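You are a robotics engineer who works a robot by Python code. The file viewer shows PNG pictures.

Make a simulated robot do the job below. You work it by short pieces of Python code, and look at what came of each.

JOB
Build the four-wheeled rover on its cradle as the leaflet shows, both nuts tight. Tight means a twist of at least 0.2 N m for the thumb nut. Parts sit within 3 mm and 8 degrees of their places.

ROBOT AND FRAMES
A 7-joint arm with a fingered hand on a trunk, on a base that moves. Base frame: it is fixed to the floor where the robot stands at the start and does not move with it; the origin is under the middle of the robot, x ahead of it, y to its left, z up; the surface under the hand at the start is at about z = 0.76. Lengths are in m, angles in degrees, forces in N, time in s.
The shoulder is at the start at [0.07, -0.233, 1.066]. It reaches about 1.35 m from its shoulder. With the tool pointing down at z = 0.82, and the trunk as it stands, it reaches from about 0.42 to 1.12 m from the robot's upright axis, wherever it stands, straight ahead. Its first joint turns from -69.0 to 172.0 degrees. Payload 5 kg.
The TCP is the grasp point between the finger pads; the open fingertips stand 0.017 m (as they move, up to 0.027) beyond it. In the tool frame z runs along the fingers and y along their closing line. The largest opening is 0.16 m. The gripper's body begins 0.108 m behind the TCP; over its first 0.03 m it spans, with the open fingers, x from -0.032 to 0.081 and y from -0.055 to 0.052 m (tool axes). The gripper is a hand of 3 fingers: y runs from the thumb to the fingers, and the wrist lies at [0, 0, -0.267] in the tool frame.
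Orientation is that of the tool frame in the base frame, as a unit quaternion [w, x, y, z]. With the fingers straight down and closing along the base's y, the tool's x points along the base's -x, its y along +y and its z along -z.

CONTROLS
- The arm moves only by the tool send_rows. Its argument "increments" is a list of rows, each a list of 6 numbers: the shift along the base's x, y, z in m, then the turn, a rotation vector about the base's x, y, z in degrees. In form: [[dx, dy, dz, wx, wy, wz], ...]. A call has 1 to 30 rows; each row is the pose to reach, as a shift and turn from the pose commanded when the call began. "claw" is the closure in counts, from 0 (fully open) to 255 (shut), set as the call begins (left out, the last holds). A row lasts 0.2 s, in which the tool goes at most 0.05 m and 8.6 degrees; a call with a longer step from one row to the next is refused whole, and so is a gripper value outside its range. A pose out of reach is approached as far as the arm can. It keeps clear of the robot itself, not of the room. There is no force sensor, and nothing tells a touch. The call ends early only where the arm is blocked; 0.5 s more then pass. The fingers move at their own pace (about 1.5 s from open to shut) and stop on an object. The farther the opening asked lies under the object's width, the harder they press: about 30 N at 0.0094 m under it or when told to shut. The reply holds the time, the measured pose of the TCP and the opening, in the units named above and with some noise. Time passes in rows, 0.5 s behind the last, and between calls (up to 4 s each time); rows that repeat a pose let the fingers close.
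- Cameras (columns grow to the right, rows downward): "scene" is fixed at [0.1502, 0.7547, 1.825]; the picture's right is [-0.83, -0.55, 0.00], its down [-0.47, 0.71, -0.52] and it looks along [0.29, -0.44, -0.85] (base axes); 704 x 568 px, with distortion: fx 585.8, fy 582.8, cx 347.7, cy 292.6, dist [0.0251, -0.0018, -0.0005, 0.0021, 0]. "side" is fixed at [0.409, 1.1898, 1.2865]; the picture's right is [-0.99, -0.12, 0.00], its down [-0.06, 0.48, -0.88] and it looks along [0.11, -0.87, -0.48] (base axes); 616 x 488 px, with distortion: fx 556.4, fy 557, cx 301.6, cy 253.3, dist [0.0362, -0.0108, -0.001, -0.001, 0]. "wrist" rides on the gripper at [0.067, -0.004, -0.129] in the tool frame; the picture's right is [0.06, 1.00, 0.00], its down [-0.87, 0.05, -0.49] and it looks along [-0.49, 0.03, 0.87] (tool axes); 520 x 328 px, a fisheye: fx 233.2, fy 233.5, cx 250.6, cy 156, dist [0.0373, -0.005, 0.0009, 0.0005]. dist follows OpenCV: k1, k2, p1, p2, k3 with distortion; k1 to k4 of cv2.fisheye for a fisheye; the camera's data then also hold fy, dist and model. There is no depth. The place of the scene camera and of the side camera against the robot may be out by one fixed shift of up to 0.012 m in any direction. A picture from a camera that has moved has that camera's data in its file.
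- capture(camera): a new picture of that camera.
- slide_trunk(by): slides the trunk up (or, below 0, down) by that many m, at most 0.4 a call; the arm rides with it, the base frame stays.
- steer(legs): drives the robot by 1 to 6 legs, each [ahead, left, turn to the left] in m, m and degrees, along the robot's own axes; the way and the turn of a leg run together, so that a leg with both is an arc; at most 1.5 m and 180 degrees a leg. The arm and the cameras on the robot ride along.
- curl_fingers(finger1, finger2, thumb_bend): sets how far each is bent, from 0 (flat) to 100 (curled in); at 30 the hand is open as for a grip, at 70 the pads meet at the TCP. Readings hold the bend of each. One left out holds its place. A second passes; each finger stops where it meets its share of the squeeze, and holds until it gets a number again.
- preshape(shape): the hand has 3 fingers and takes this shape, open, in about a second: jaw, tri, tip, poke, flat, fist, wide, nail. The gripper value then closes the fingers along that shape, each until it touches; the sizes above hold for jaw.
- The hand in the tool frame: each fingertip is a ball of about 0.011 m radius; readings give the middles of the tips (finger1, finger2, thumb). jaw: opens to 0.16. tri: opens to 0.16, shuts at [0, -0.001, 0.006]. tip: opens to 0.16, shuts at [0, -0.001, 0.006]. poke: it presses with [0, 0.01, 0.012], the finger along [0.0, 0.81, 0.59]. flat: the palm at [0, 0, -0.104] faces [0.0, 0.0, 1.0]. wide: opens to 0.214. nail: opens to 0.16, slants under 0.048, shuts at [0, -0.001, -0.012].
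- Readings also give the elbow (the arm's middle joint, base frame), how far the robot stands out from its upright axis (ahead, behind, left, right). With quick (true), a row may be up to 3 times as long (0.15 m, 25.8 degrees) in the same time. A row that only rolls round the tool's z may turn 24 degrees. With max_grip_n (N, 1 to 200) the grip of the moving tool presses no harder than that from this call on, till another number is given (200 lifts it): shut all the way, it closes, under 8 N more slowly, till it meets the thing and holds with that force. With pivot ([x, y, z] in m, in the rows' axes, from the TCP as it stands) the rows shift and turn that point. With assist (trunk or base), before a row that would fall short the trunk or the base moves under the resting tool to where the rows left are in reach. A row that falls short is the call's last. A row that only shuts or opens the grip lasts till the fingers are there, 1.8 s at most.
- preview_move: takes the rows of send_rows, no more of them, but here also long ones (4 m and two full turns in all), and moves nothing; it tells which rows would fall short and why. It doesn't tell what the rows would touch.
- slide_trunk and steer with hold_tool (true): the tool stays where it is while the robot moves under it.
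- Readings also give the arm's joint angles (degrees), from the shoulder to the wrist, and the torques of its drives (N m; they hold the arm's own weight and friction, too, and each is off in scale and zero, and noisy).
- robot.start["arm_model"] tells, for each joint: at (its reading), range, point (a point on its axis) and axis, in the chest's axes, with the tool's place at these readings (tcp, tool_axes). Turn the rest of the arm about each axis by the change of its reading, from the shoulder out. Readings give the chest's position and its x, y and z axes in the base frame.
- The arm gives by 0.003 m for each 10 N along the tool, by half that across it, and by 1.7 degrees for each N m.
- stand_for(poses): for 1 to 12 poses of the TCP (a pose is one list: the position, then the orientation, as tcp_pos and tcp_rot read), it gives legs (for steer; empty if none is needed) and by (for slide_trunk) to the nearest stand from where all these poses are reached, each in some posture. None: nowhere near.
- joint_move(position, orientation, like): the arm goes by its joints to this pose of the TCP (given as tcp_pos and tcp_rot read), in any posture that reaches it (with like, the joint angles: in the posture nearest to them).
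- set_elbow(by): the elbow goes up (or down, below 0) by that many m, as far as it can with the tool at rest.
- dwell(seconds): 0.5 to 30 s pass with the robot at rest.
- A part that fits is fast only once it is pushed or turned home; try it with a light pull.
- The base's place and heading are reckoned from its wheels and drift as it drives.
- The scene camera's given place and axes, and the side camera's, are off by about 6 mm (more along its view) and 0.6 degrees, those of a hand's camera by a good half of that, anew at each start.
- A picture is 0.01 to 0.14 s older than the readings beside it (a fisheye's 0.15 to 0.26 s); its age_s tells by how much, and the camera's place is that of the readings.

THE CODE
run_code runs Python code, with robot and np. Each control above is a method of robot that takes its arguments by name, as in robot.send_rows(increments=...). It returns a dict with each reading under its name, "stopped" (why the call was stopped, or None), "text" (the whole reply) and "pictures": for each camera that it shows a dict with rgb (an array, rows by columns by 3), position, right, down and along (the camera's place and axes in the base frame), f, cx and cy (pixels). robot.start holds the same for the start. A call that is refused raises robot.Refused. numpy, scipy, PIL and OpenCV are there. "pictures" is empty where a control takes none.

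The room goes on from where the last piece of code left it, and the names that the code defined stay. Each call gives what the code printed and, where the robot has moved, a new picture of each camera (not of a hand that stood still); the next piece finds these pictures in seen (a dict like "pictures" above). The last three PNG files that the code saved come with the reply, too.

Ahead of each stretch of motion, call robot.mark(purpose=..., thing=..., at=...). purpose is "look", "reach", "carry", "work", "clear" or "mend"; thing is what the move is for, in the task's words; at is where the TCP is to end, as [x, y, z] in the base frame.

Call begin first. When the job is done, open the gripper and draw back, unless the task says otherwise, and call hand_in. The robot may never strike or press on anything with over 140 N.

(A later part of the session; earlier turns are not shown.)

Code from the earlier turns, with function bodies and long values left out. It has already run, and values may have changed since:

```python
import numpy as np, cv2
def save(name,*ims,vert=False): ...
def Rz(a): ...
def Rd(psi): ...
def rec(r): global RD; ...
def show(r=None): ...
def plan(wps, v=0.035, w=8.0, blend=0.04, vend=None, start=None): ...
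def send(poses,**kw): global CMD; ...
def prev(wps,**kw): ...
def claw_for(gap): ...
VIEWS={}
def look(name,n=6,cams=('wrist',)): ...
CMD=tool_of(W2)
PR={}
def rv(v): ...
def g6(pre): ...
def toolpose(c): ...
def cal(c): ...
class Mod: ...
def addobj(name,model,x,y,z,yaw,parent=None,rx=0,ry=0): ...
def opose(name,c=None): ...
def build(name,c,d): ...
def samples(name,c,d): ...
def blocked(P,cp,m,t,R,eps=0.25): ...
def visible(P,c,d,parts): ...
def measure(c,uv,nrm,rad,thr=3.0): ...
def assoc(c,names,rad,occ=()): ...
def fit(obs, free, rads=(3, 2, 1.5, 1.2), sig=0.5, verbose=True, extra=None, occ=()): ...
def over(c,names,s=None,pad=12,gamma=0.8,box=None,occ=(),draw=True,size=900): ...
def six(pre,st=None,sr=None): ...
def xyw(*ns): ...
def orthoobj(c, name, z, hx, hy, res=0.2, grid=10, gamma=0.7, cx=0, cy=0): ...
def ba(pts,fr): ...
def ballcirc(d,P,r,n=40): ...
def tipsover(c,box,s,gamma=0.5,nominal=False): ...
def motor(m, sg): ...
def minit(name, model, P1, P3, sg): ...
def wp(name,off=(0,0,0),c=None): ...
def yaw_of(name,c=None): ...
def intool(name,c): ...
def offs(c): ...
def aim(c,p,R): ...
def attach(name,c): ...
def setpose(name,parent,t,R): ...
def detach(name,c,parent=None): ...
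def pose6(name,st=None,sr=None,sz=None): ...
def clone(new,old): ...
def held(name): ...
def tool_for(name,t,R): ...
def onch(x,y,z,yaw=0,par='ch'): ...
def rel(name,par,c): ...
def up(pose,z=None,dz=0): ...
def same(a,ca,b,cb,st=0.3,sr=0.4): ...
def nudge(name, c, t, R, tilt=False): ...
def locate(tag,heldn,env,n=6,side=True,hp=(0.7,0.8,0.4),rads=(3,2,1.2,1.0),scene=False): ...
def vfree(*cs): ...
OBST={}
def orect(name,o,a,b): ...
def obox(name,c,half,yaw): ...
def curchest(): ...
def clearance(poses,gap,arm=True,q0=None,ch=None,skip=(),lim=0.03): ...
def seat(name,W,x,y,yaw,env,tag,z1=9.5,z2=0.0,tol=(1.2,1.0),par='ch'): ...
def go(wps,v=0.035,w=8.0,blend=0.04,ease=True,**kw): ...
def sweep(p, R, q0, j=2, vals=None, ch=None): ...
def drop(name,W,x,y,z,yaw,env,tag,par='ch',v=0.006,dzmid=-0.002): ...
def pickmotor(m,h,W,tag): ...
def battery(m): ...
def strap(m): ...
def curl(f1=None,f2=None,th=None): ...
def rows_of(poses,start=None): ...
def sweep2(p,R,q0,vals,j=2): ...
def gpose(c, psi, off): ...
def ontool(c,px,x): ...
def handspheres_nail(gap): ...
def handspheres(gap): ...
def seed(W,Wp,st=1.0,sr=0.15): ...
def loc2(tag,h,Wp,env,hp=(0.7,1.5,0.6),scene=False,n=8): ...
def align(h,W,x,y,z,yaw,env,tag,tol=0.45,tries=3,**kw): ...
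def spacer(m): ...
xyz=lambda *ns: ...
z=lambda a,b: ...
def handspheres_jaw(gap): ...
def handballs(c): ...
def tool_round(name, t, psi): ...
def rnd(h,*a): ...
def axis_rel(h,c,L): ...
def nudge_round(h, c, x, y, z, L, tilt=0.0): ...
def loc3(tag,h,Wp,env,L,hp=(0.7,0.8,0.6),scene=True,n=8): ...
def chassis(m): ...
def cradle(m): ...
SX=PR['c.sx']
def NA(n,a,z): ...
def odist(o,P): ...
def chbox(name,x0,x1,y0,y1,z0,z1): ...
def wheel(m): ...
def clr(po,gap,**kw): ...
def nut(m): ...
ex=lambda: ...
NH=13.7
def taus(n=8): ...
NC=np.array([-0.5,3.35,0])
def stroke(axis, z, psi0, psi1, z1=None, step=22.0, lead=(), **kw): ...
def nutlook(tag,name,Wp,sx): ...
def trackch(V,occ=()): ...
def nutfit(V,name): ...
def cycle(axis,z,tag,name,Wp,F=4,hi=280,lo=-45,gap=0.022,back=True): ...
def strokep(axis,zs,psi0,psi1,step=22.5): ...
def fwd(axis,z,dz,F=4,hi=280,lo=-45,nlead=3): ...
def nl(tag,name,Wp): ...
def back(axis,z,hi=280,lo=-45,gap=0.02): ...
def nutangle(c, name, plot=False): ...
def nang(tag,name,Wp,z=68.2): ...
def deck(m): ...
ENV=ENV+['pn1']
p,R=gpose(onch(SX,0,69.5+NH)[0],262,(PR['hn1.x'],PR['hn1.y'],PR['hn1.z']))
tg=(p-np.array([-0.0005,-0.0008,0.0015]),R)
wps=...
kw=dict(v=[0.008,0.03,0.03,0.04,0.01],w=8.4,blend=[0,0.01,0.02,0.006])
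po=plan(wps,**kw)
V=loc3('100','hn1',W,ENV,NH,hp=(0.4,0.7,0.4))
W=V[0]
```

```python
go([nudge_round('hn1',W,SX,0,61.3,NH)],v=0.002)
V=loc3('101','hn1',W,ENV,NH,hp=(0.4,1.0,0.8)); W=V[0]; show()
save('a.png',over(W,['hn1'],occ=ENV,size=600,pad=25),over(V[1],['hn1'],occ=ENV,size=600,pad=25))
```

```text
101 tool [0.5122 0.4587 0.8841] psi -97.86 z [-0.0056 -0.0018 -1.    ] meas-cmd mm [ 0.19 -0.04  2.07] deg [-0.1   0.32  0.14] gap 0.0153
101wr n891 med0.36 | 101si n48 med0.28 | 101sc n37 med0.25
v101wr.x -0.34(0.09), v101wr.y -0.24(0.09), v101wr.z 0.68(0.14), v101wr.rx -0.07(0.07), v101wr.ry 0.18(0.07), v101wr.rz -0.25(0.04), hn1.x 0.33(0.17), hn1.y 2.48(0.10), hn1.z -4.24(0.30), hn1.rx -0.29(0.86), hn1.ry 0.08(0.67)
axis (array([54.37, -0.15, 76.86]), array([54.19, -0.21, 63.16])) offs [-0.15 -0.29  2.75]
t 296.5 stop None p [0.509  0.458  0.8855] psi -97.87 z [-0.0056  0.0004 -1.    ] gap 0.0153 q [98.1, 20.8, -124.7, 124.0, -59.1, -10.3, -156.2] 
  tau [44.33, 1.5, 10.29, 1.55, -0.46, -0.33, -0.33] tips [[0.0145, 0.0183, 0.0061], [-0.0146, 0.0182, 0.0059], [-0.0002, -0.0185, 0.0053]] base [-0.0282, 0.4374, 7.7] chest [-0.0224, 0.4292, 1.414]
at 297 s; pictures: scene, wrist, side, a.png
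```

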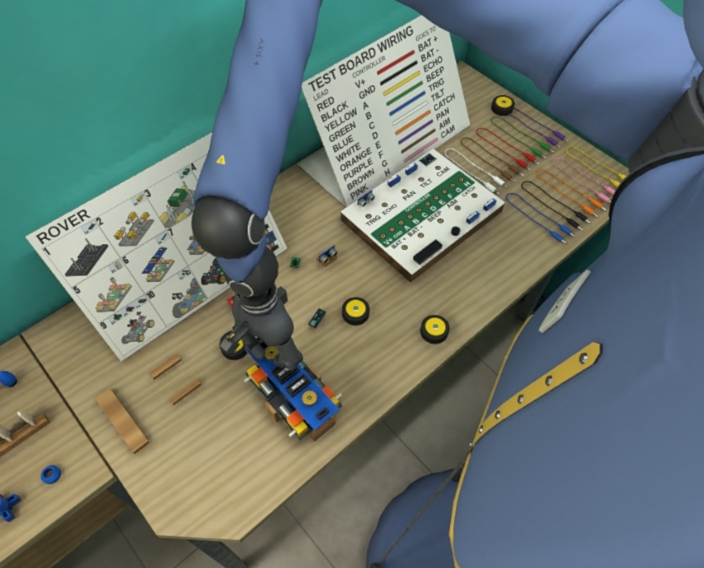

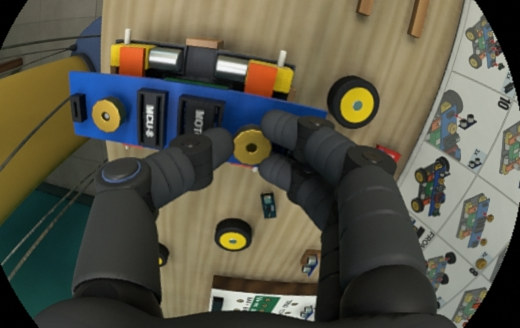

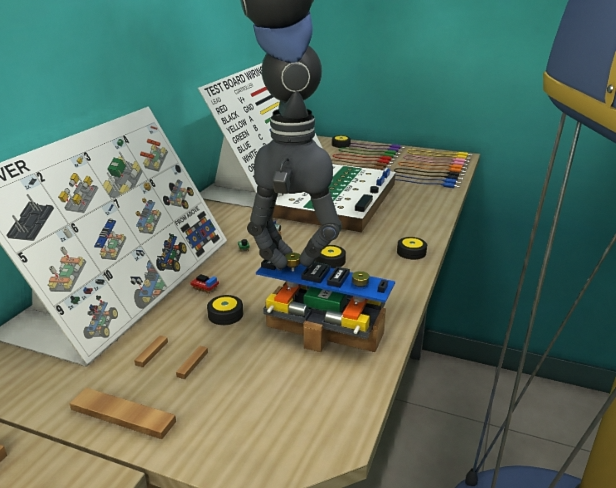

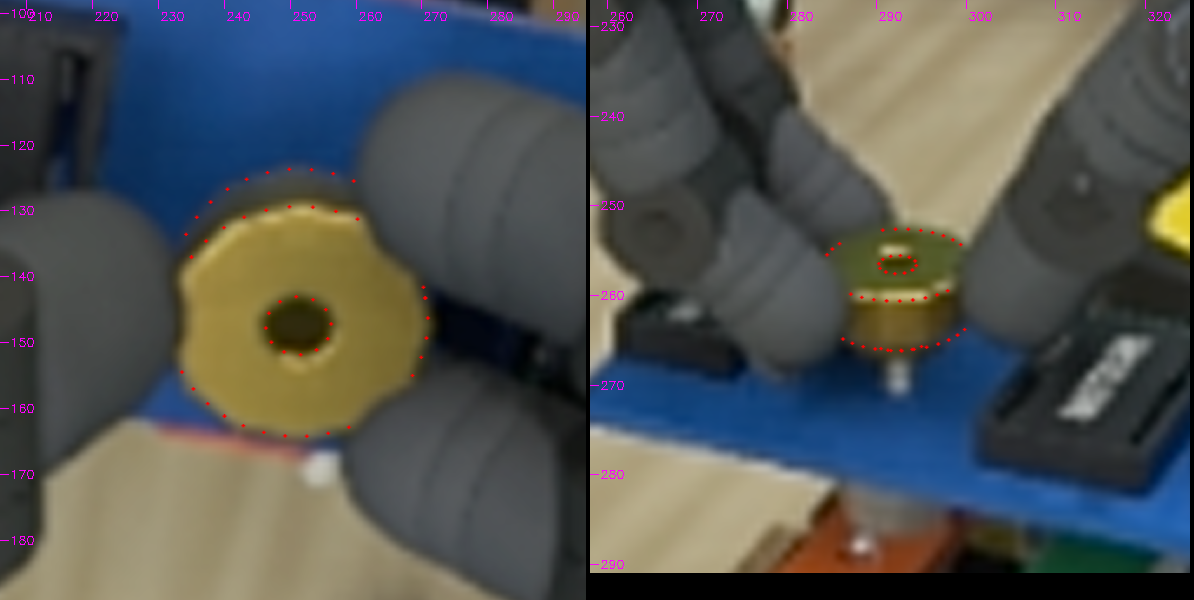

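```python
W101=W
p,R=nudge_round('hn1',W,SX,0,63.16,NH); p[2]=CMD[0][2]+0.0005
NCh=np.array([PR['hn1.x']+0.45,PR['hn1.y']+0.7,0])
ax=p+Rz(262)@NCh*1e-3; print(ax,onch(SX,0,0)[0])
send([gpose(ax,ps,NCh) for ps in(262,258,252,246,242,242)]); show()
V=loc3('102','hn1',W,ENV,NH,hp=(0.4,1.0,0.8)); W=V[0]
save('a.png',over(W,['hn1'],occ=ENV,size=600,pad=25),over(V[1],['hn1'],occ=ENV,size=600,pad=25))
```

```text
[0.5148 0.4578 0.8825] [0.5137 0.4581 0.8036]
t 298.2 stop None p [0.5093 0.4595 0.8846] psi -117.99 z [-0.0055  0.0014 -1.    ] gap 0.0157 q [97.2, 21.4, -123.3, 124.0, -60.4, -10.5, -136.4] 
  tau [47.73, 1.64, 12.09, -0.98, -0.51, -1.18, -0.16] tips [[0.0149, 0.0169, 0.0055], [-0.0156, 0.018, 0.0057], [0.0, -0.0198, 0.0052]] base [-0.0282, 0.4374, 7.7] chest [-0.0229, 0.4295, 1.4128]
102 tool [0.5107 0.4589 0.8841] psi -118.01 z [-0.0063 -0.0003 -1.    ] meas-cmd mm [-1.64 -1.11  1.62] deg [-0.02  0.36 -0.01] gap 0.0157
102wr n783 med0.33 | 102si n49 med0.47 | 102sc n19 med0.73
v102wr.x -0.08(0.11), v102wr.y -0.22(0.10), v102wr.z 1.12(0.17), v102wr.rx 0.07(0.08), v102wr.ry 0.06(0.08), v102wr.rz -0.14(0.04), hn1.x 0.32(0.19), hn1.y 2.20(0.11), hn1.z -4.62(0.36), hn1.rx -0.31(0.86), hn1.ry 1.37(0.70)
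axis (array([52.67, -1.04, 76.97]), array([52.57, -0.72, 63.28])) offs [-1.72 -1.33  2.74]
at 298 s; pictures: scene, wrist, side, a.png
```

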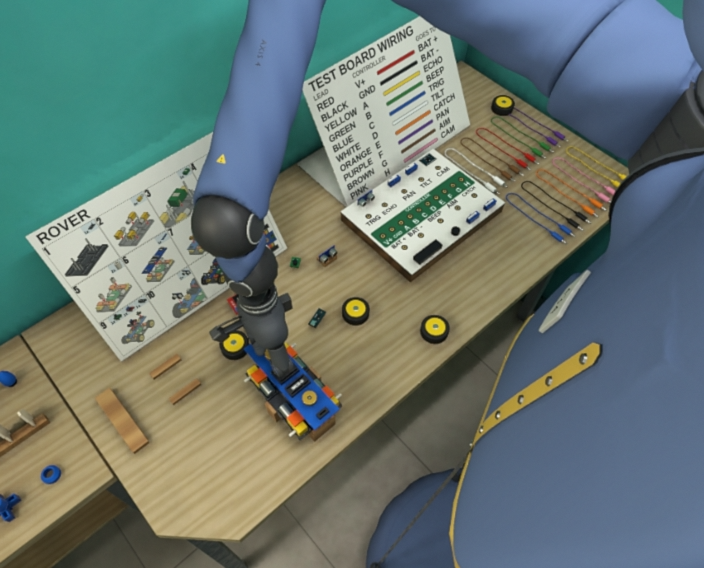

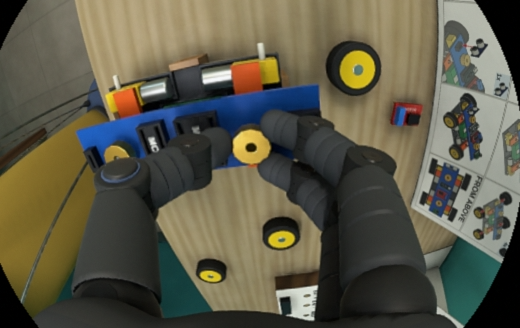

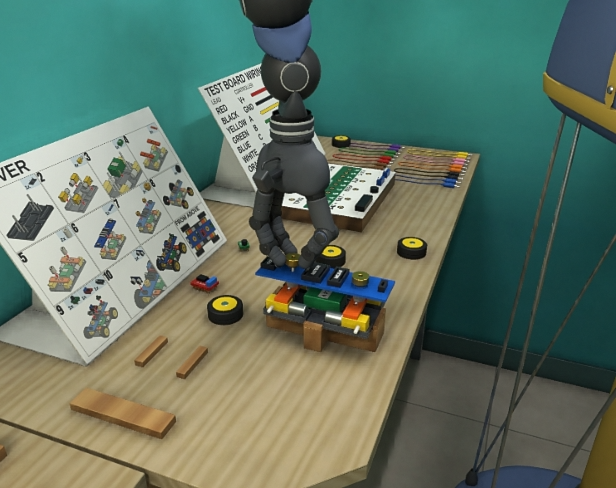

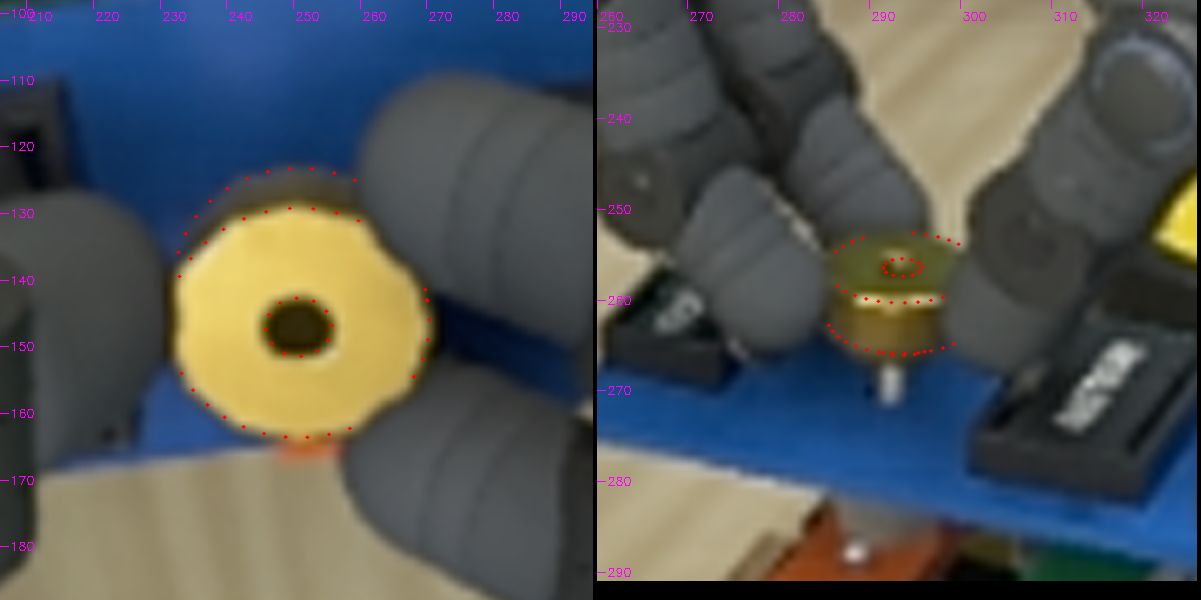

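```python
W102=W
AX2=np.array([0.5143,0.4581,0]); 
robot.mark(purpose='work',thing='second thumb nut',at=[0.511,0.459,0.885])
send([gpose(np.r_[AX2[:2],z],ps,NCh) for z,ps in((0.8838,242),(0.8843,242))])
send([gpose(np.r_[AX2[:2],z],ps,NCh) for z,ps in((0.8843,242),(0.8843,242),(0.8843,242),(0.885,246),(0.8856,254),(0.8856,262),(0.8856,266),(0.8856,266))],claw=claw_for(0.0215)); show()
addobj('pn2','nut',SX,0,72,0,'ch')
V=nl('103','pn2',VIEWS['100wr']); W=V[0]
```

```text
t 301.2 stop None p [0.5088 0.4596 0.8886] psi -93.65 z [-0.007   0.0016 -1.    ] gap 0.0212 q [98.3, 20.6, -124.8, 124.1, -58.9, -10.3, -160.2] 
  tau [47.95, 1.42, 12.65, 1.6, -0.15, 0.01, -0.18] tips [[0.0151, 0.0209, 0.0055], [-0.0153, 0.0213, 0.0065], [0.0003, -0.0234, 0.0051]] base [-0.0282, 0.4374, 7.7] chest [-0.0223, 0.4301, 1.4151]
103 tool [0.5103 0.4588 0.8863] psi -93.69 z [-0.0054  0.0012 -1.    ] meas-cmd mm [-0.84 -0.29  0.72] deg [0.07 0.31 0.31] gap 0.0212
103wr n631 med0.40 | 103si n882 med0.22 | 103sc n802 med0.28
ch.x 462.19(0.08), ch.y 472.97(0.09), ch.yaw -15.71(0.07), pd.x 0.48(0.11), pd.y 0.05(0.10), pd.yaw 0.60(0.09)
103wr n63 med0.35 | 103si n71 med0.18 | 103sc n57 med0.47
pn2.x 54.53(0.09), pn2.y -0.47(0.15), pn2.z 72.05(0.26)
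in tool [  0.87   3.   -11.31] TCP over chassis 83.39 offs [ 0.51 -0.32  1.4 ]
at 301 s; pictures: scene, wrist, side, a.png
```

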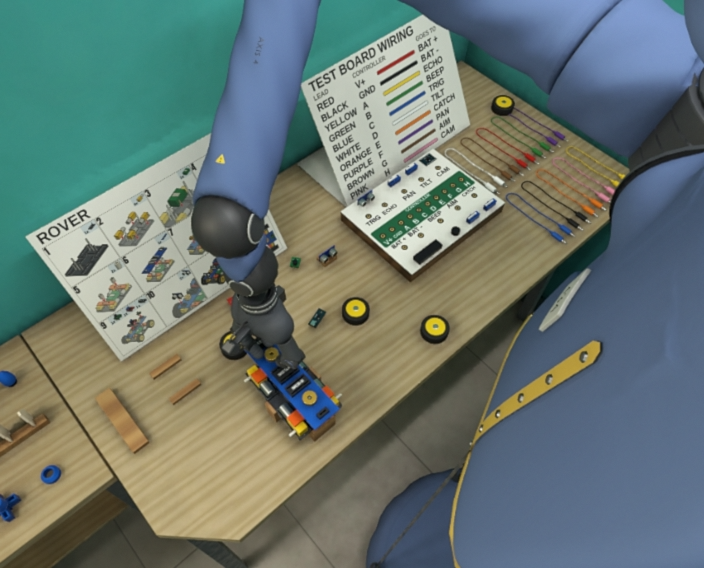

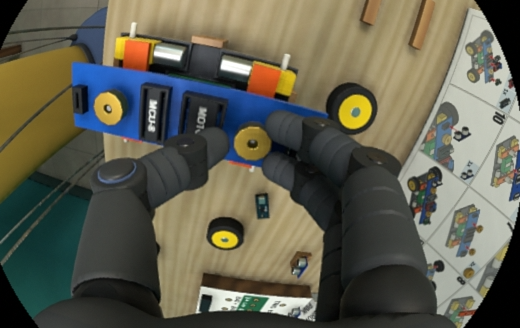

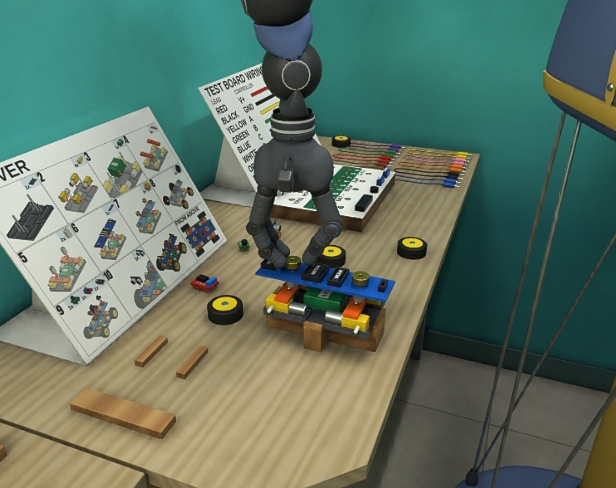

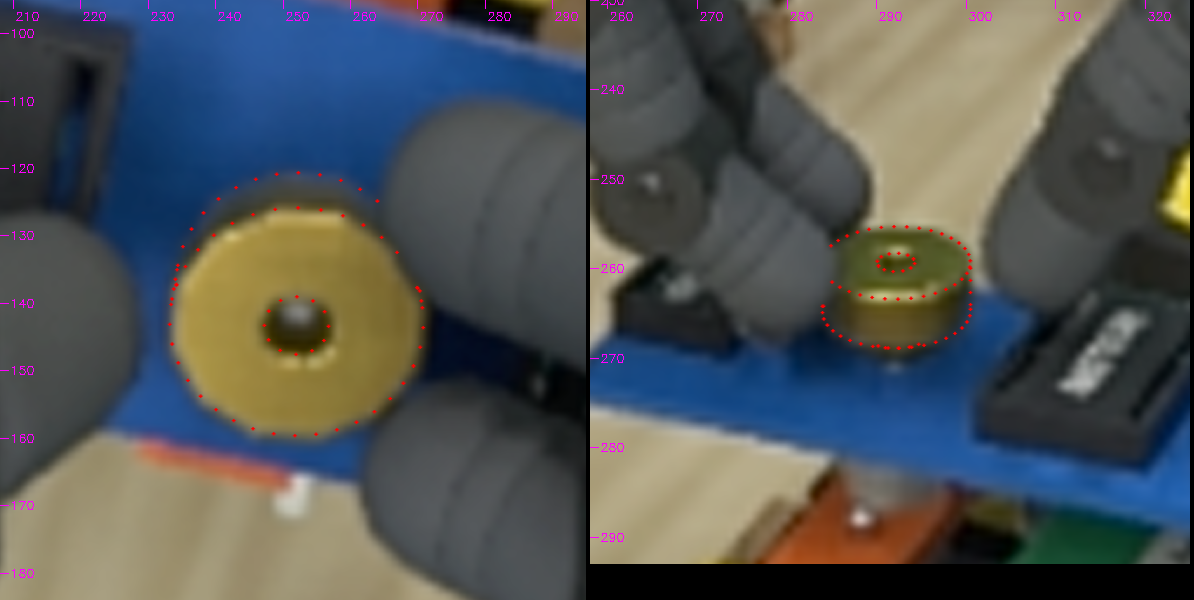

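```python
AX2=np.array([0.5145,0.4582,0]); Z2=0.8850; HI,LO=266,-60
fwd(AX2,Z2,0.0005,hi=HI,lo=LO); back(AX2,Z2+0.0005,hi=HI,lo=LO)
V=nl('104','pn2',W); W=V[0]
if PR['pn2.z']<71.9:
    fwd(AX2,Z2,0.0008,hi=HI,lo=LO)
    po=strokep(AX2,[0.8895],LO,HI); send([gpose(np.r_[AX2[:2],z],LO,NC) for z in(0.888,0.8895)]+po+po[-1:],claw=claw_for(0.0075),max_grip_n=10); show()
    V=nl('105','pn2',W); W=V[0]
```

```text
end of stroke: tau7 -0.28 gap 0.013 tips [ 14.3  16.6 -16.6] q7 164.0 z 0.8875
104 tool [0.5107 0.4585 0.8875] psi -94.02 z [ 0.0006  0.0001 -1.    ] meas-cmd mm [-0.39  0.54  1.99] deg [ 0.01 -0.03 -0.02] gap 0.0188
104wr n780 med0.33 | 104si n896 med0.21 | 104sc n811 med0.29
ch.x 462.38(0.08), ch.y 473.10(0.08), ch.yaw -15.54(0.07), pd.x 0.12(0.10), pd.y -0.28(0.09), pd.yaw 0.52(0.07)
104wr n58 med0.30 | 104si n67 med0.15 | 104sc n54 med0.16
pn2.x 54.03(0.09), pn2.y -0.19(0.14), pn2.z 71.23(0.26)
in tool [ -0.97   3.73 -11.82] TCP over chassis 83.06 offs [-0.49 -0.2   1.17]
end of stroke: tau7 -0.21 gap 0.0111 tips [ 13.8  15.4 -15. ] q7 164.0 z 0.8869
t 319.0 stop None p [0.5092 0.458  0.8916] psi -94.13 z [-0.0028  0.0001 -1.    ] gap 0.0077 q [102.8, 17.9, -130.2, 125.0, -53.2, -9.2, -158.3] 
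  tau [46.09, 0.93, 13.02, 1.74, 0.79, 0.13, -0.24] tips [[0.0144, 0.0156, 0.0066], [-0.0151, 0.0155, 0.007], [0.0001, -0.0164, 0.0052]] base [-0.0282, 0.4374, 7.7] chest [-0.0227, 0.4306, 1.4141]
105 tool [0.5089 0.4568 0.8909] psi -94.23 z [-0.0003  0.0005 -1.    ] meas-cmd mm [-2.25 -1.11  1.37] deg [ 0.03  0.02 -0.23] gap 0.0077
105wr n785 med0.36 | 105si n911 med0.20 | 105sc n815 med0.28
ch.x 462.23(0.08), ch.y 473.17(0.08), ch.yaw -15.41(0.07), pd.x 0.13(0.10), pd.y -0.21(0.09), pd.yaw 0.52(0.08)
105wr n43 med0.31 | 105si n60 med0.16 | 105sc n37 med0.40
pn2.x 53.79(0.12), pn2.y -0.18(0.16), pn2.z 70.44(0.28)
in tool [ -0.83   3.08 -16.64] TCP over chassis 87.09 offs [-0.17  0.14  1.2 ]
at 319 s; pictures: scene, wrist, side, a.png
```

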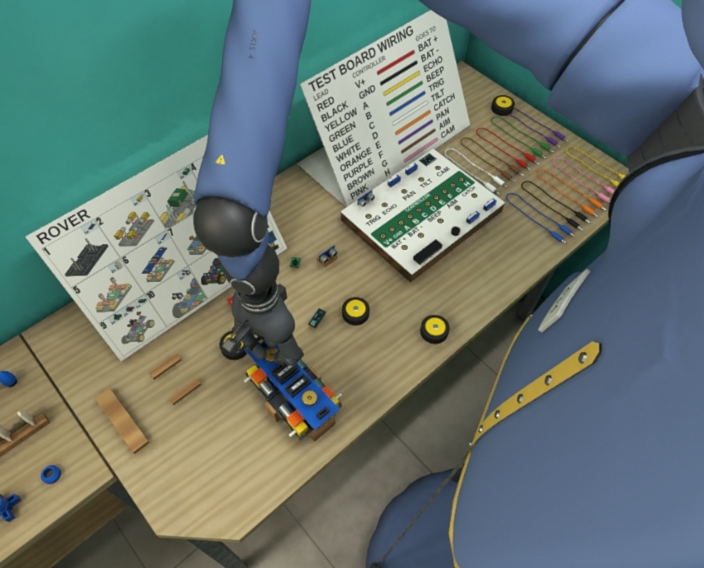

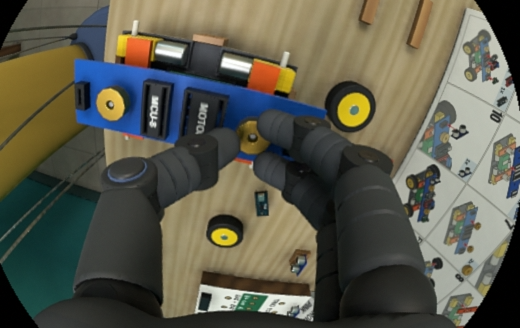

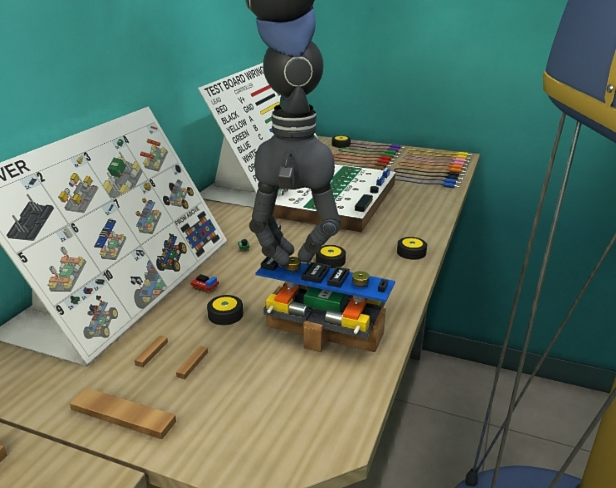

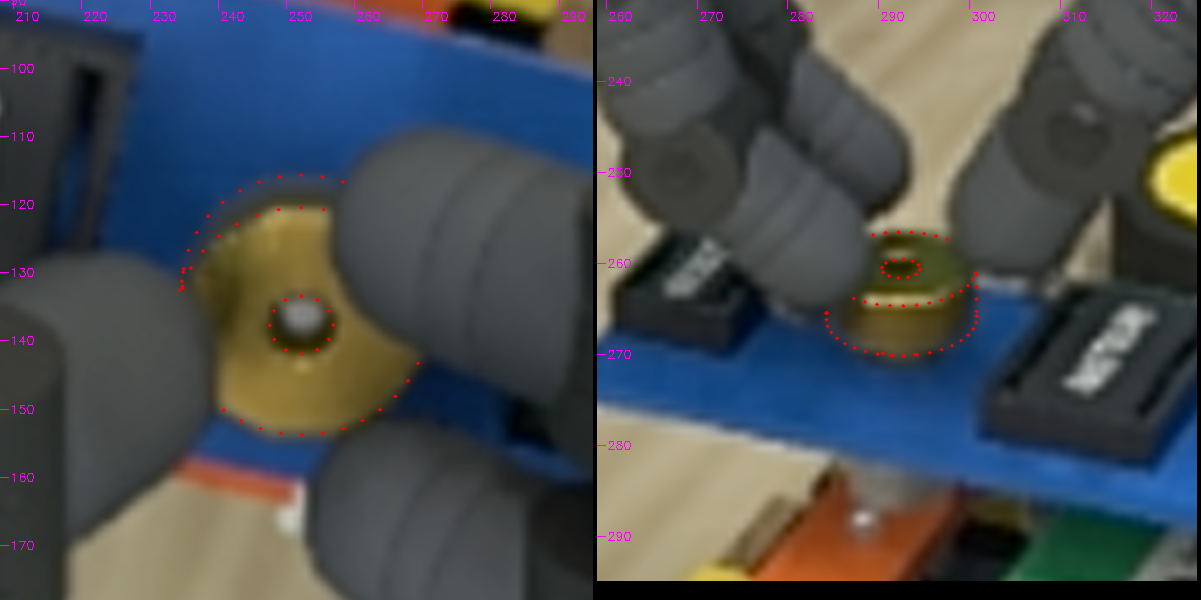

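```python
def cone(axis,zt,hi,lo,over_=1.8,**kw):
    z=(PR['ch.z']+zt+13.5-over_-1.2)*1e-3
    po=strokep(axis,[z],hi,lo); n=len(po); po=[(p-[0,0,0.0007*(i+1)/n*(hi-lo)/326],R) for i,(p,R) in enumerate(po)]
    send([gpose(np.r_[axis[:2],zz],hi,NC) for zz in(z+0.002,z)]+po,**kw)
    print('end of stroke: tau',RD['joint torques'],'gap',RD['finger_gap'],'tips',np.round(np.array(RD['fingertips'])[:,1]*1e3,1),'z %.4f'%RD['tcp_pos'][2],'cmd %.4f'%CMD[0][2])
def coneback(axis,zt,hi,lo):
    z=(PR['ch.z']+zt+13.5+2.5-1.2)*1e-3; po=strokep(axis,[z],lo,hi)
    send([gpose(np.r_[axis[:2],zz],lo,NC) for zz in(z-0.001,z)]+po+po[-1:])
cone(AX2,70.4,HI,LO,claw=claw_for(0.0045)); coneback(AX2,69.7,HI,LO)
V=nl('106','pn2',W); W=V[0]
if PR['pn2.z']<70.15:
    cone(AX2,69.7,HI,LO); coneback(AX2,69.0,HI,LO)
    V=nl('107','pn2',W); W=V[0]
```

```text
end of stroke: tau [40.41, 0.37, 10.05, 2.51, -0.11, 0.59, -0.25] gap 0.0071 tips [ 13.8  14.2 -10. ] z 0.8881 cmd 0.8838
106 tool [0.511  0.4569 0.8898] psi -93.66 z [-0.0016 -0.001  -1.    ] meas-cmd mm [-0.15 -1.01  1.66] deg [-0.06  0.09  0.34] gap 0.0056
106wr n650 med0.40 | 106si n920 med0.21 | 106sc n821 med0.28
ch.x 462.03(0.08), ch.y 473.25(0.08), ch.yaw -14.49(0.07), pd.x 0.24(0.11), pd.y 0.14(0.10), pd.yaw 0.55(0.08)
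106wr n26 med0.49 | 106si n53 med0.30 | 106sc n28 med0.27
pn2.x 53.73(0.16), pn2.y 0.32(0.20), pn2.z 69.92(0.35)
in tool [ -2.48   3.59 -14.36] TCP over chassis 84.27 offs [-0.78 -0.03 -0.23]
end of stroke: tau [38.92, -0.96, 11.32, 4.73, 0.74, 1.07, -0.25] gap 0.007 tips [ 13.9  13.1 -10.2] z 0.8877 cmd 0.8831
107 tool [0.512  0.4555 0.8884] psi -93.76 z [ 0.0049 -0.0002 -1.    ] meas-cmd mm [ 0.87 -2.4   1.  ] deg [-0.01 -0.28  0.24] gap 0.0067
107wr n655 med0.40 | 107si n921 med0.22 | 107sc n818 med0.28
ch.x 462.04(0.08), ch.y 473.21(0.08), ch.yaw -14.34(0.07), pd.x 0.33(0.11), pd.y 0.06(0.10), pd.yaw 0.53(0.08)
107wr n34 med0.72 | 107si n51 med0.36 | 107sc n28 med0.32
pn2.x 53.41(0.20), pn2.y 0.05(0.19), pn2.z 69.80(0.35)
in tool [ -3.01   3.1  -14.58] TCP over chassis 84.36 offs [-0.76 -0.67  0.56]
at 336 s; pictures: scene, wrist, side, a.png
```

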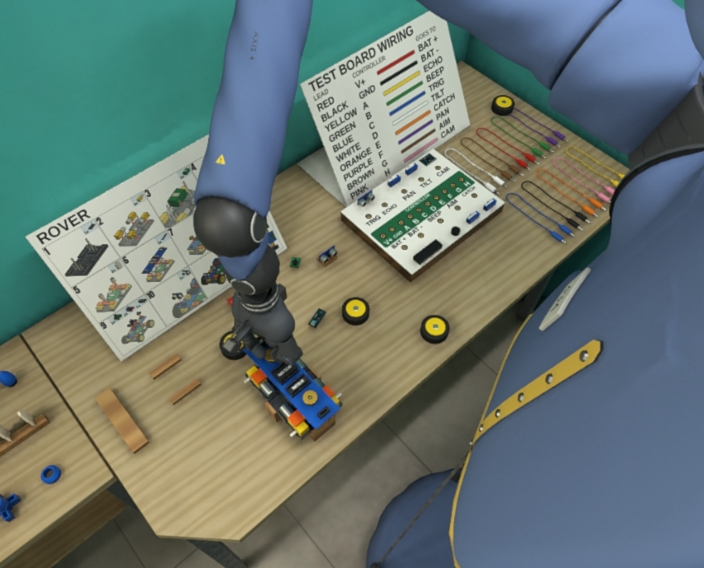

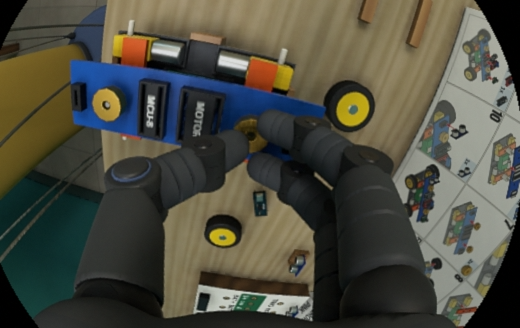

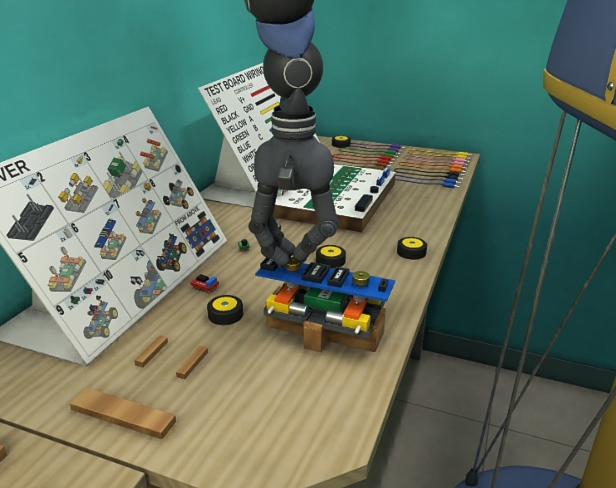

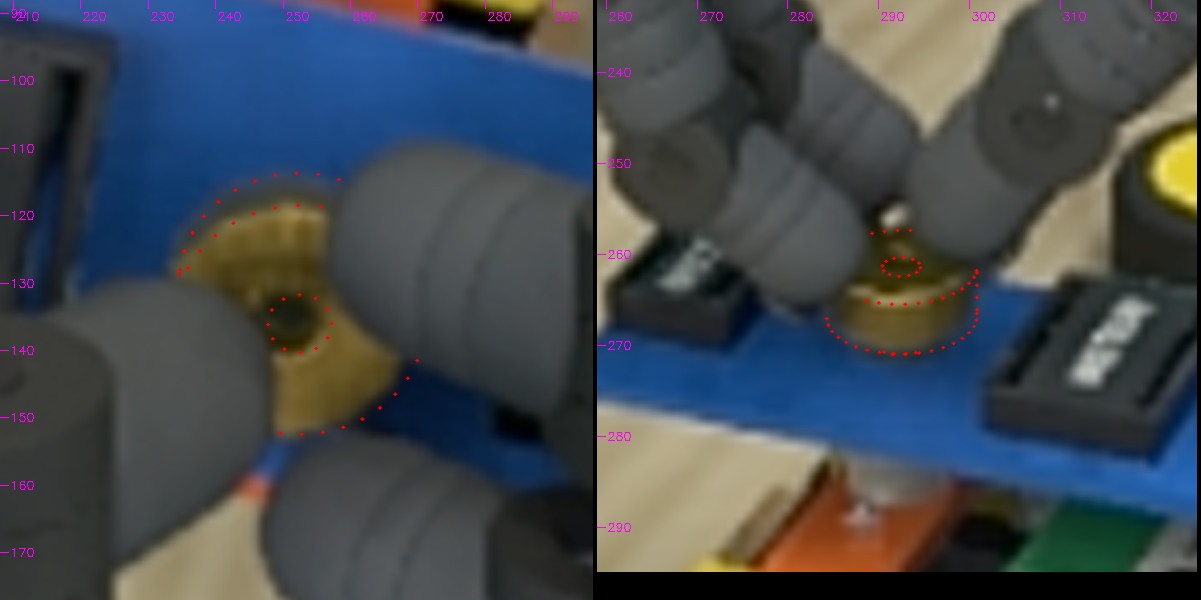

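```python
send([gpose(np.r_[AX2[:2],z],HI,NC) for z in(0.8885,0.8885,0.887,0.8852)],claw=claw_for(0.02))
fwd(AX2,0.8849,0.0012,hi=HI,lo=LO); back(AX2,0.8856,hi=HI,lo=LO)
V=nl('108','pn2',VIEWS['104wr']); W=V[0]; print(nutangle(W,'pn2'))
```

```text
end of stroke: tau7 -0.38 gap 0.0103 tips [ 14.2  13.1 -13.6] q7 164.2 z 0.8879
108 tool [0.5094 0.4577 0.8872] psi -94.04 z [-0.0009  0.0018 -1.    ] meas-cmd mm [-1.71 -0.25  1.58] deg [ 0.1   0.05 -0.04] gap 0.0208
108wr n780 med0.35 | 108si n895 med0.24 | 108sc n810 med0.28
ch.x 462.06(0.08), ch.y 472.74(0.08), ch.yaw -14.95(0.07), pd.x 0.24(0.10), pd.y 0.13(0.09), pd.yaw 0.79(0.07)
108wr n56 med0.29 | 108si n70 med0.14 | 108sc n53 med0.17
pn2.x 54.01(0.09), pn2.y -0.26(0.15), pn2.z 69.65(0.26)
in tool [ -1.2    2.89 -13.05] TCP over chassis 82.71 offs [ 0.11 -0.42  0.72]
(22.0, 0.135, 208)
at 347 s; pictures: scene, wrist, side, a.png
```

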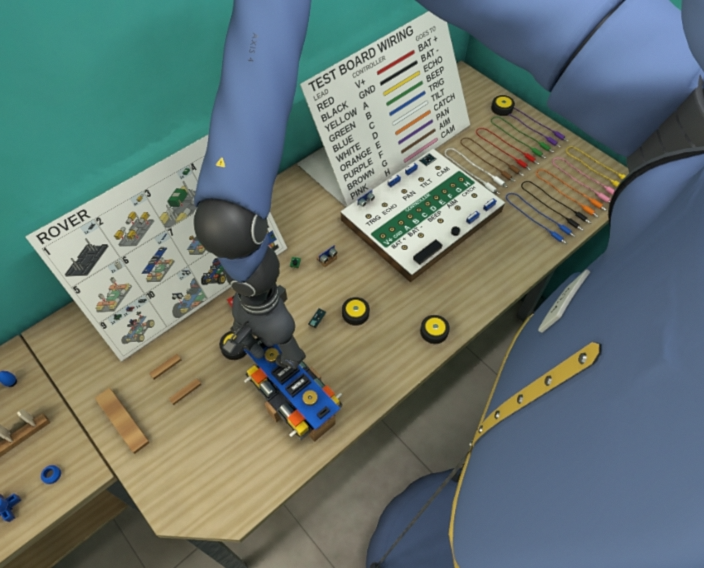

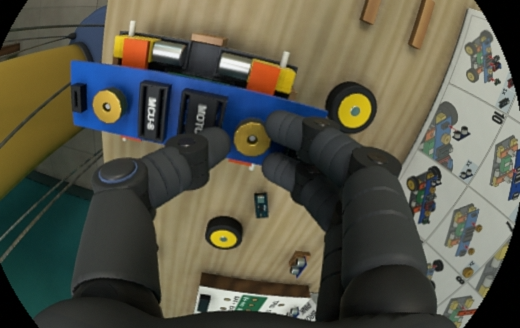

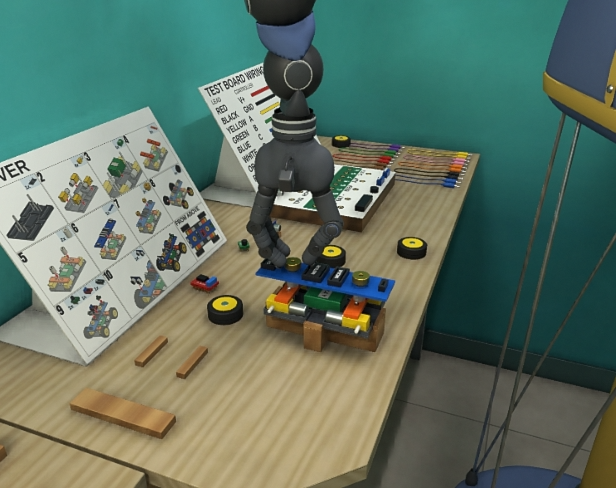

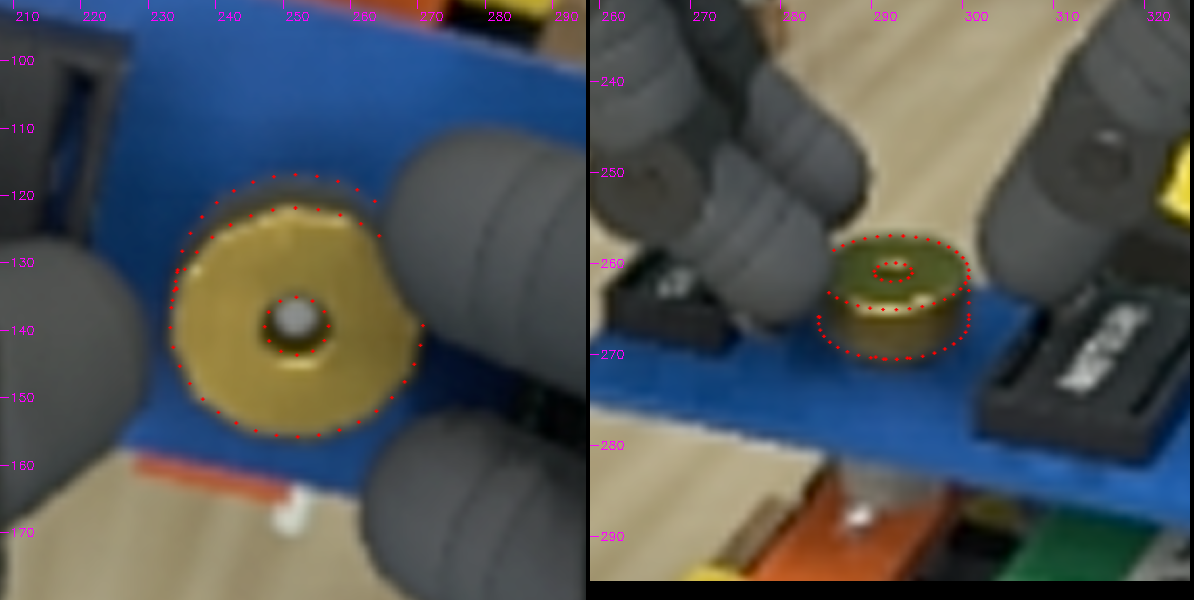

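```python
fwd(AX2,0.8848,0.0018,hi=HI,lo=LO); back(AX2,0.8854,hi=HI,lo=LO)
V=nl('109','pn2',W); W=V[0]; print(nutangle(W,'pn2'))
```

```text
end of stroke: tau7 -0.26 gap 0.0087 tips [ 15.8  14.9 -11.3] q7 163.8 z 0.8857
109 tool [0.5102 0.4563 0.8868] psi -94.00 z [ 0.0012  0.0025 -1.    ] meas-cmd mm [-0.89 -1.65  1.43] deg [ 0.14 -0.07  0.  ] gap 0.0203
109wr n775 med0.38 | 109si n896 med0.24 | 109sc n804 med0.27
ch.x 462.05(0.08), ch.y 472.66(0.08), ch.yaw -15.03(0.07), pd.x 0.20(0.10), pd.y 0.04(0.09), pd.yaw 0.71(0.07)
109wr n54 med0.27 | 109si n71 med0.20 | 109sc n56 med0.18
pn2.x 54.02(0.09), pn2.y -0.12(0.14), pn2.z 68.75(0.26)
in tool [ -1.65   2.75 -13.23] TCP over chassis 81.98 offs [ 0.22 -0.9   0.19]
(6.4, 0.126, 214)
at 356 s; pictures: scene, wrist, side, a.png
```

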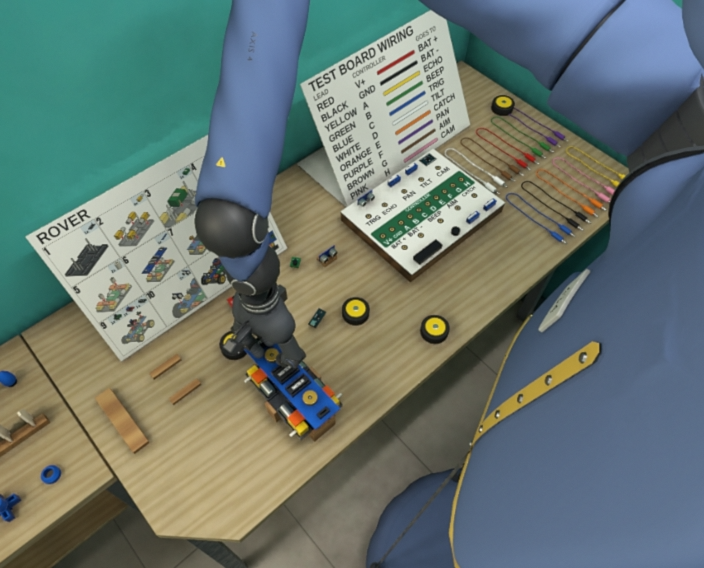

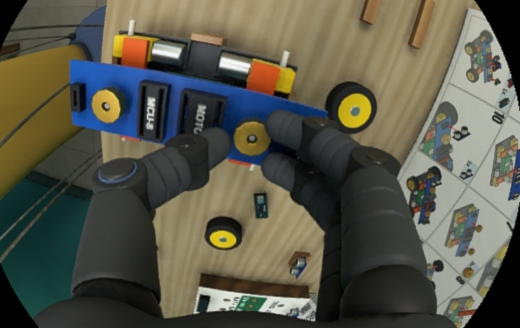

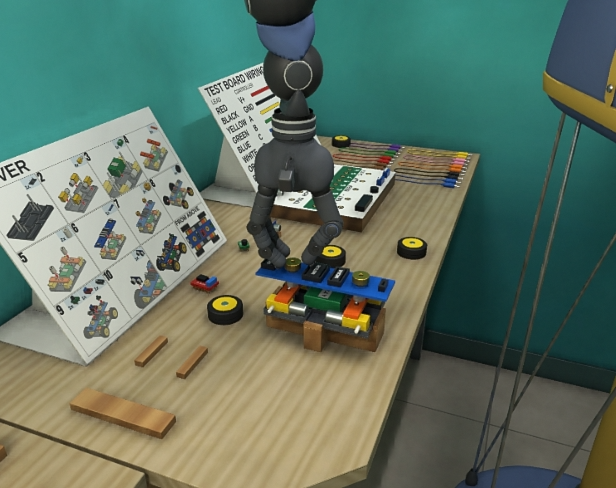

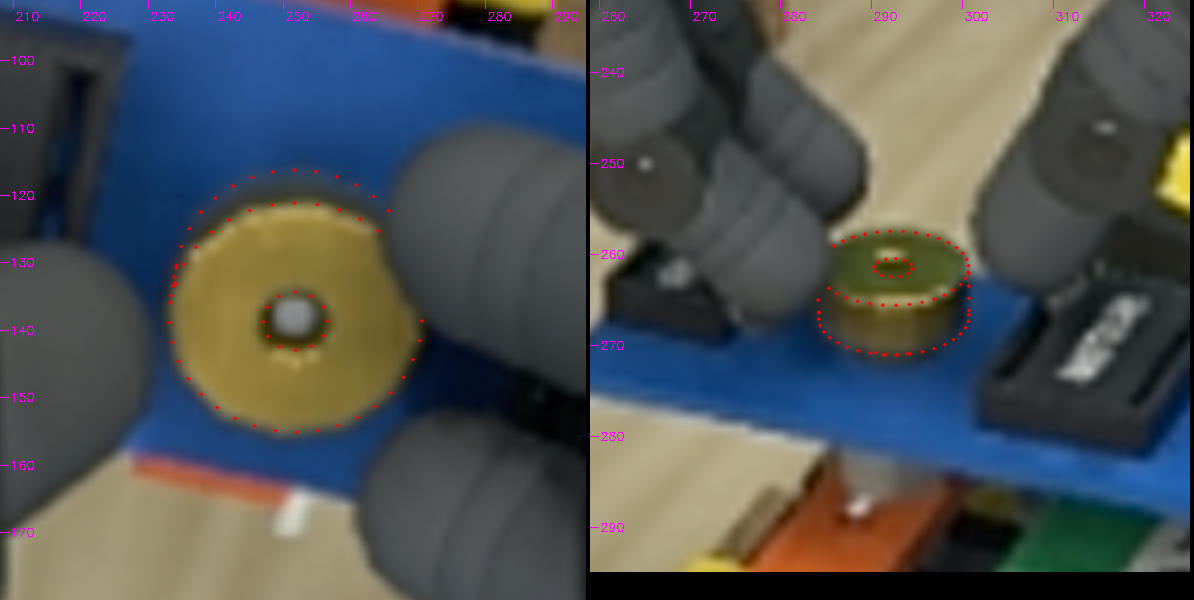

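```python
fwd(AX2,0.8848,0.0022,hi=HI,lo=-4)
print(RD['joint torques'])
NC2=np.array([-7.05,0.4,0])
send([gpose(np.r_[AX2[:2],z],-4,NC) for z in(0.8850,0.8865,0.8865)],claw=claw_for(0.027),max_grip_n=12)
curl(f2=30)
go([gpose(np.r_[AX2[:2],0.885],-4,NC2),gpose(np.r_[AX2[:2],0.8795],-4,NC2)],v=0.004,blend=0.002); show()
V=nl('110','pn2',VIEWS['88wr']); W=V[0]; print(nutangle(W,'pn2'))
save('a.png',over(W,['pn2','pd'],occ=ENV,box=(190,70,320,200),size=700,gamma=0.6),over(V[1],['pn2'],occ=ENV,size=600,pad=25,gamma=0.6))
```

```text
end of stroke: tau7 -0.16 gap 0.0064 tips [  5.8  17.3 -11.8] q7 106.8 z 0.8875
[49.38, 3.48, 13.16, -2.34, -1.62, -2.52, -0.16]
fingers [63.0, 49.0, 63.0] [[0.0149, 0.0248, 0.0066], [-0.015, 0.0513, 0.01], [-0.0002, -0.0246, 0.0051]] 0.0371 None
t 363.8 stop None p [0.5182 0.4568 0.8811] psi -3.78 z [ 0.  0. -1.] gap 0.0371 q [88.7, 25.8, -112.7, 122.5, -70.8, -13.5, 106.5] 
  tau [47.18, 1.39, 14.43, 2.69, -0.27, -0.19, -0.2] tips [[0.0149, 0.0248, 0.0066], [-0.0154, 0.0771, 0.008], [-0.0002, -0.0246, 0.0051]] base [-0.0282, 0.4374, 7.7] chest [-0.0218, 0.4307, 1.4134]
110 tool [0.52   0.4573 0.8808] psi -4.01 z [ 0.0024  0.0011 -1.    ] meas-cmd mm [-1.55  0.    1.27] deg [ 0.06 -0.14 -0.01] gap 0.0371
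110wr n491 med0.31 | 110si n875 med0.21 | 110sc n818 med0.29
ch.x 462.55(0.08), ch.y 473.13(0.09), ch.yaw -14.97(0.08), pd.x 0.47(0.10), pd.y -0.40(0.11), pd.yaw 0.41(0.09)
110wr n69 med0.25 | 110si n7 med0.71 | 110sc n64 med0.15
pn2.x 54.17(0.18), pn2.y 0.16(0.08), pn2.z 68.55(0.41)
in tool [-6.35  0.93 -7.66] TCP over chassis 76.22 offs [-0.34  0.61  0.34]
(17.7, 0.146, 240)
at 364 s; pictures: scene, wrist, side, a.png
```

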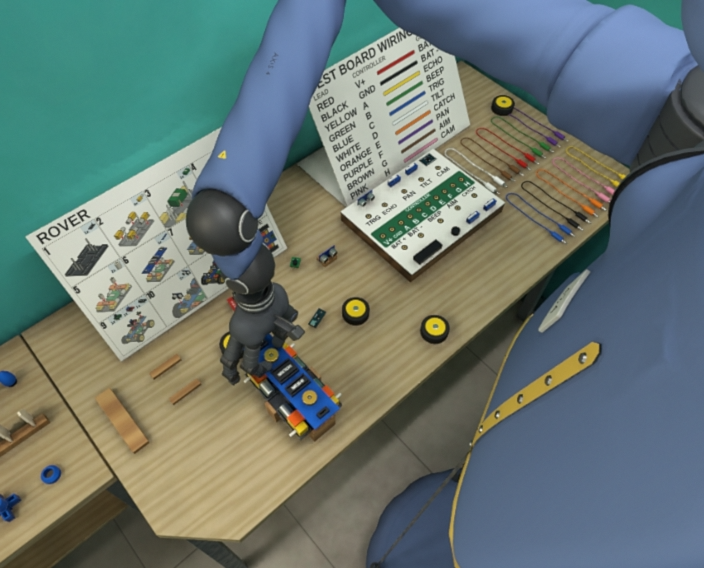

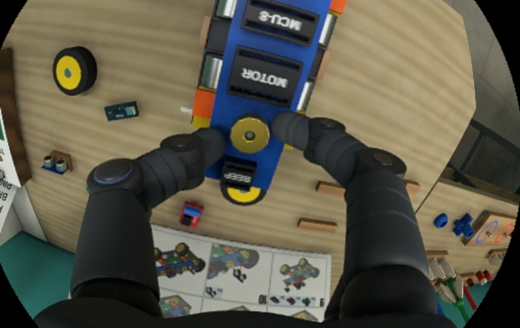

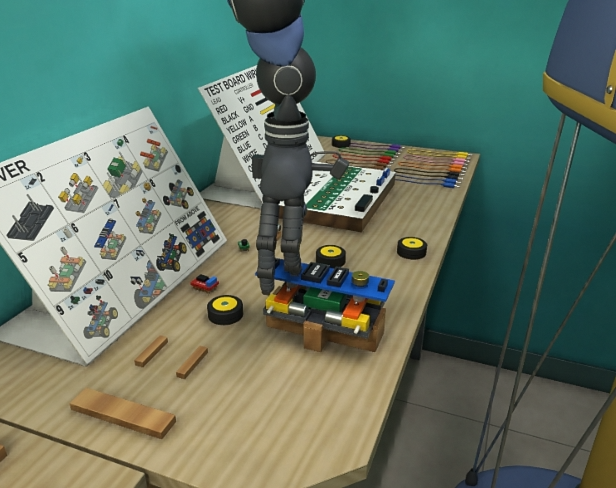

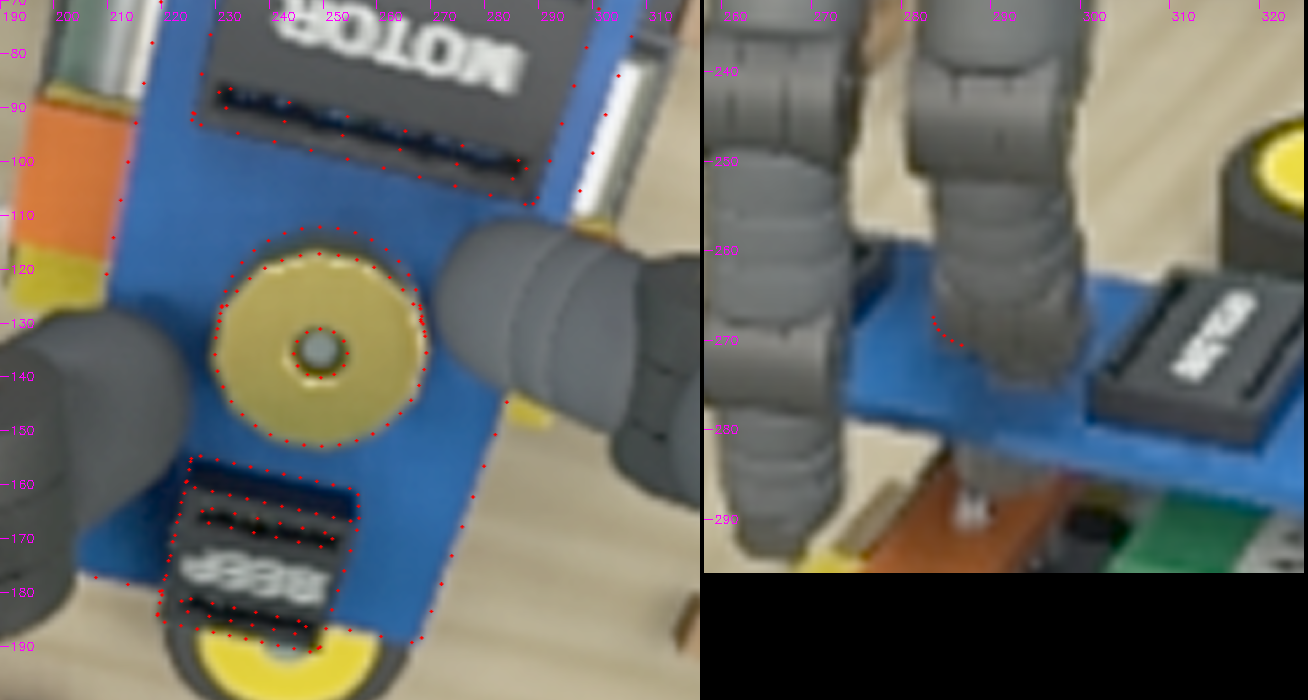

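```python
W110=W
NC2=np.array([-8.0,0.0,0]); ZS=0.8762
send([gpose(np.r_[AX2[:2],z],-4.5,NC2) for z in(0.878,ZS)])
curl(f1=74,th=74); print(RD['joint torques'])
Wc=nang('111','pn2',W110,68.5)
send([gpose(np.r_[AX2[:2],ZS],ps,NC2) for ps in(-7,-11,-15,-19)]); show()
Wc=nang('112','pn2',W110,68.5)
```

```text
fingers [65.0, 30.0, 67.0] [[0.0153, 0.0215, 0.0059], [-0.0149, 0.0903, 0.0062], [-0.0003, -0.0196, 0.0054]] 0.0275 None
[48.3, 0.16, 15.75, 2.58, 0.65, -0.24, -0.23]
111 tool [0.5217 0.458  0.876 ] psi -4.34 z [-0.0026  0.0023 -1.    ] meas-cmd mm [-0.77  0.4  -0.18] deg [0.13 0.15 0.16] gap 0.0275
nut angle (17.8, 0.191, 191) hand to chassis -4.5 TCP over chassis 72.6
t 366.7 stop None p [0.5198 0.4549 0.8774] psi -18.75 z [-0.0029 -0.0056 -1.    ] gap 0.0248 q [87.5, 26.2, -111.6, 122.1, -72.1, -13.8, 120.9] 
  tau [48.16, 0.98, 16.26, 3.19, 0.76, -0.33, -0.04] tips [[0.0152, 0.0187, 0.0057], [-0.0155, 0.0905, 0.0063], [-0.0002, -0.0171, 0.0044]] base [-0.0282, 0.4374, 7.7] chest [-0.0218, 0.4303, 1.4134]
112 tool [0.5206 0.4545 0.8769] psi -18.83 z [-0.003  -0.0028 -1.    ] meas-cmd mm [-1.44 -1.08  0.66] deg [-0.16  0.17  0.17] gap 0.0248
nut angle (13.7, 0.145, 159) hand to chassis -18.7 TCP over chassis 72.6
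at 367 s; pictures: scene, wrist, side, a.png
```

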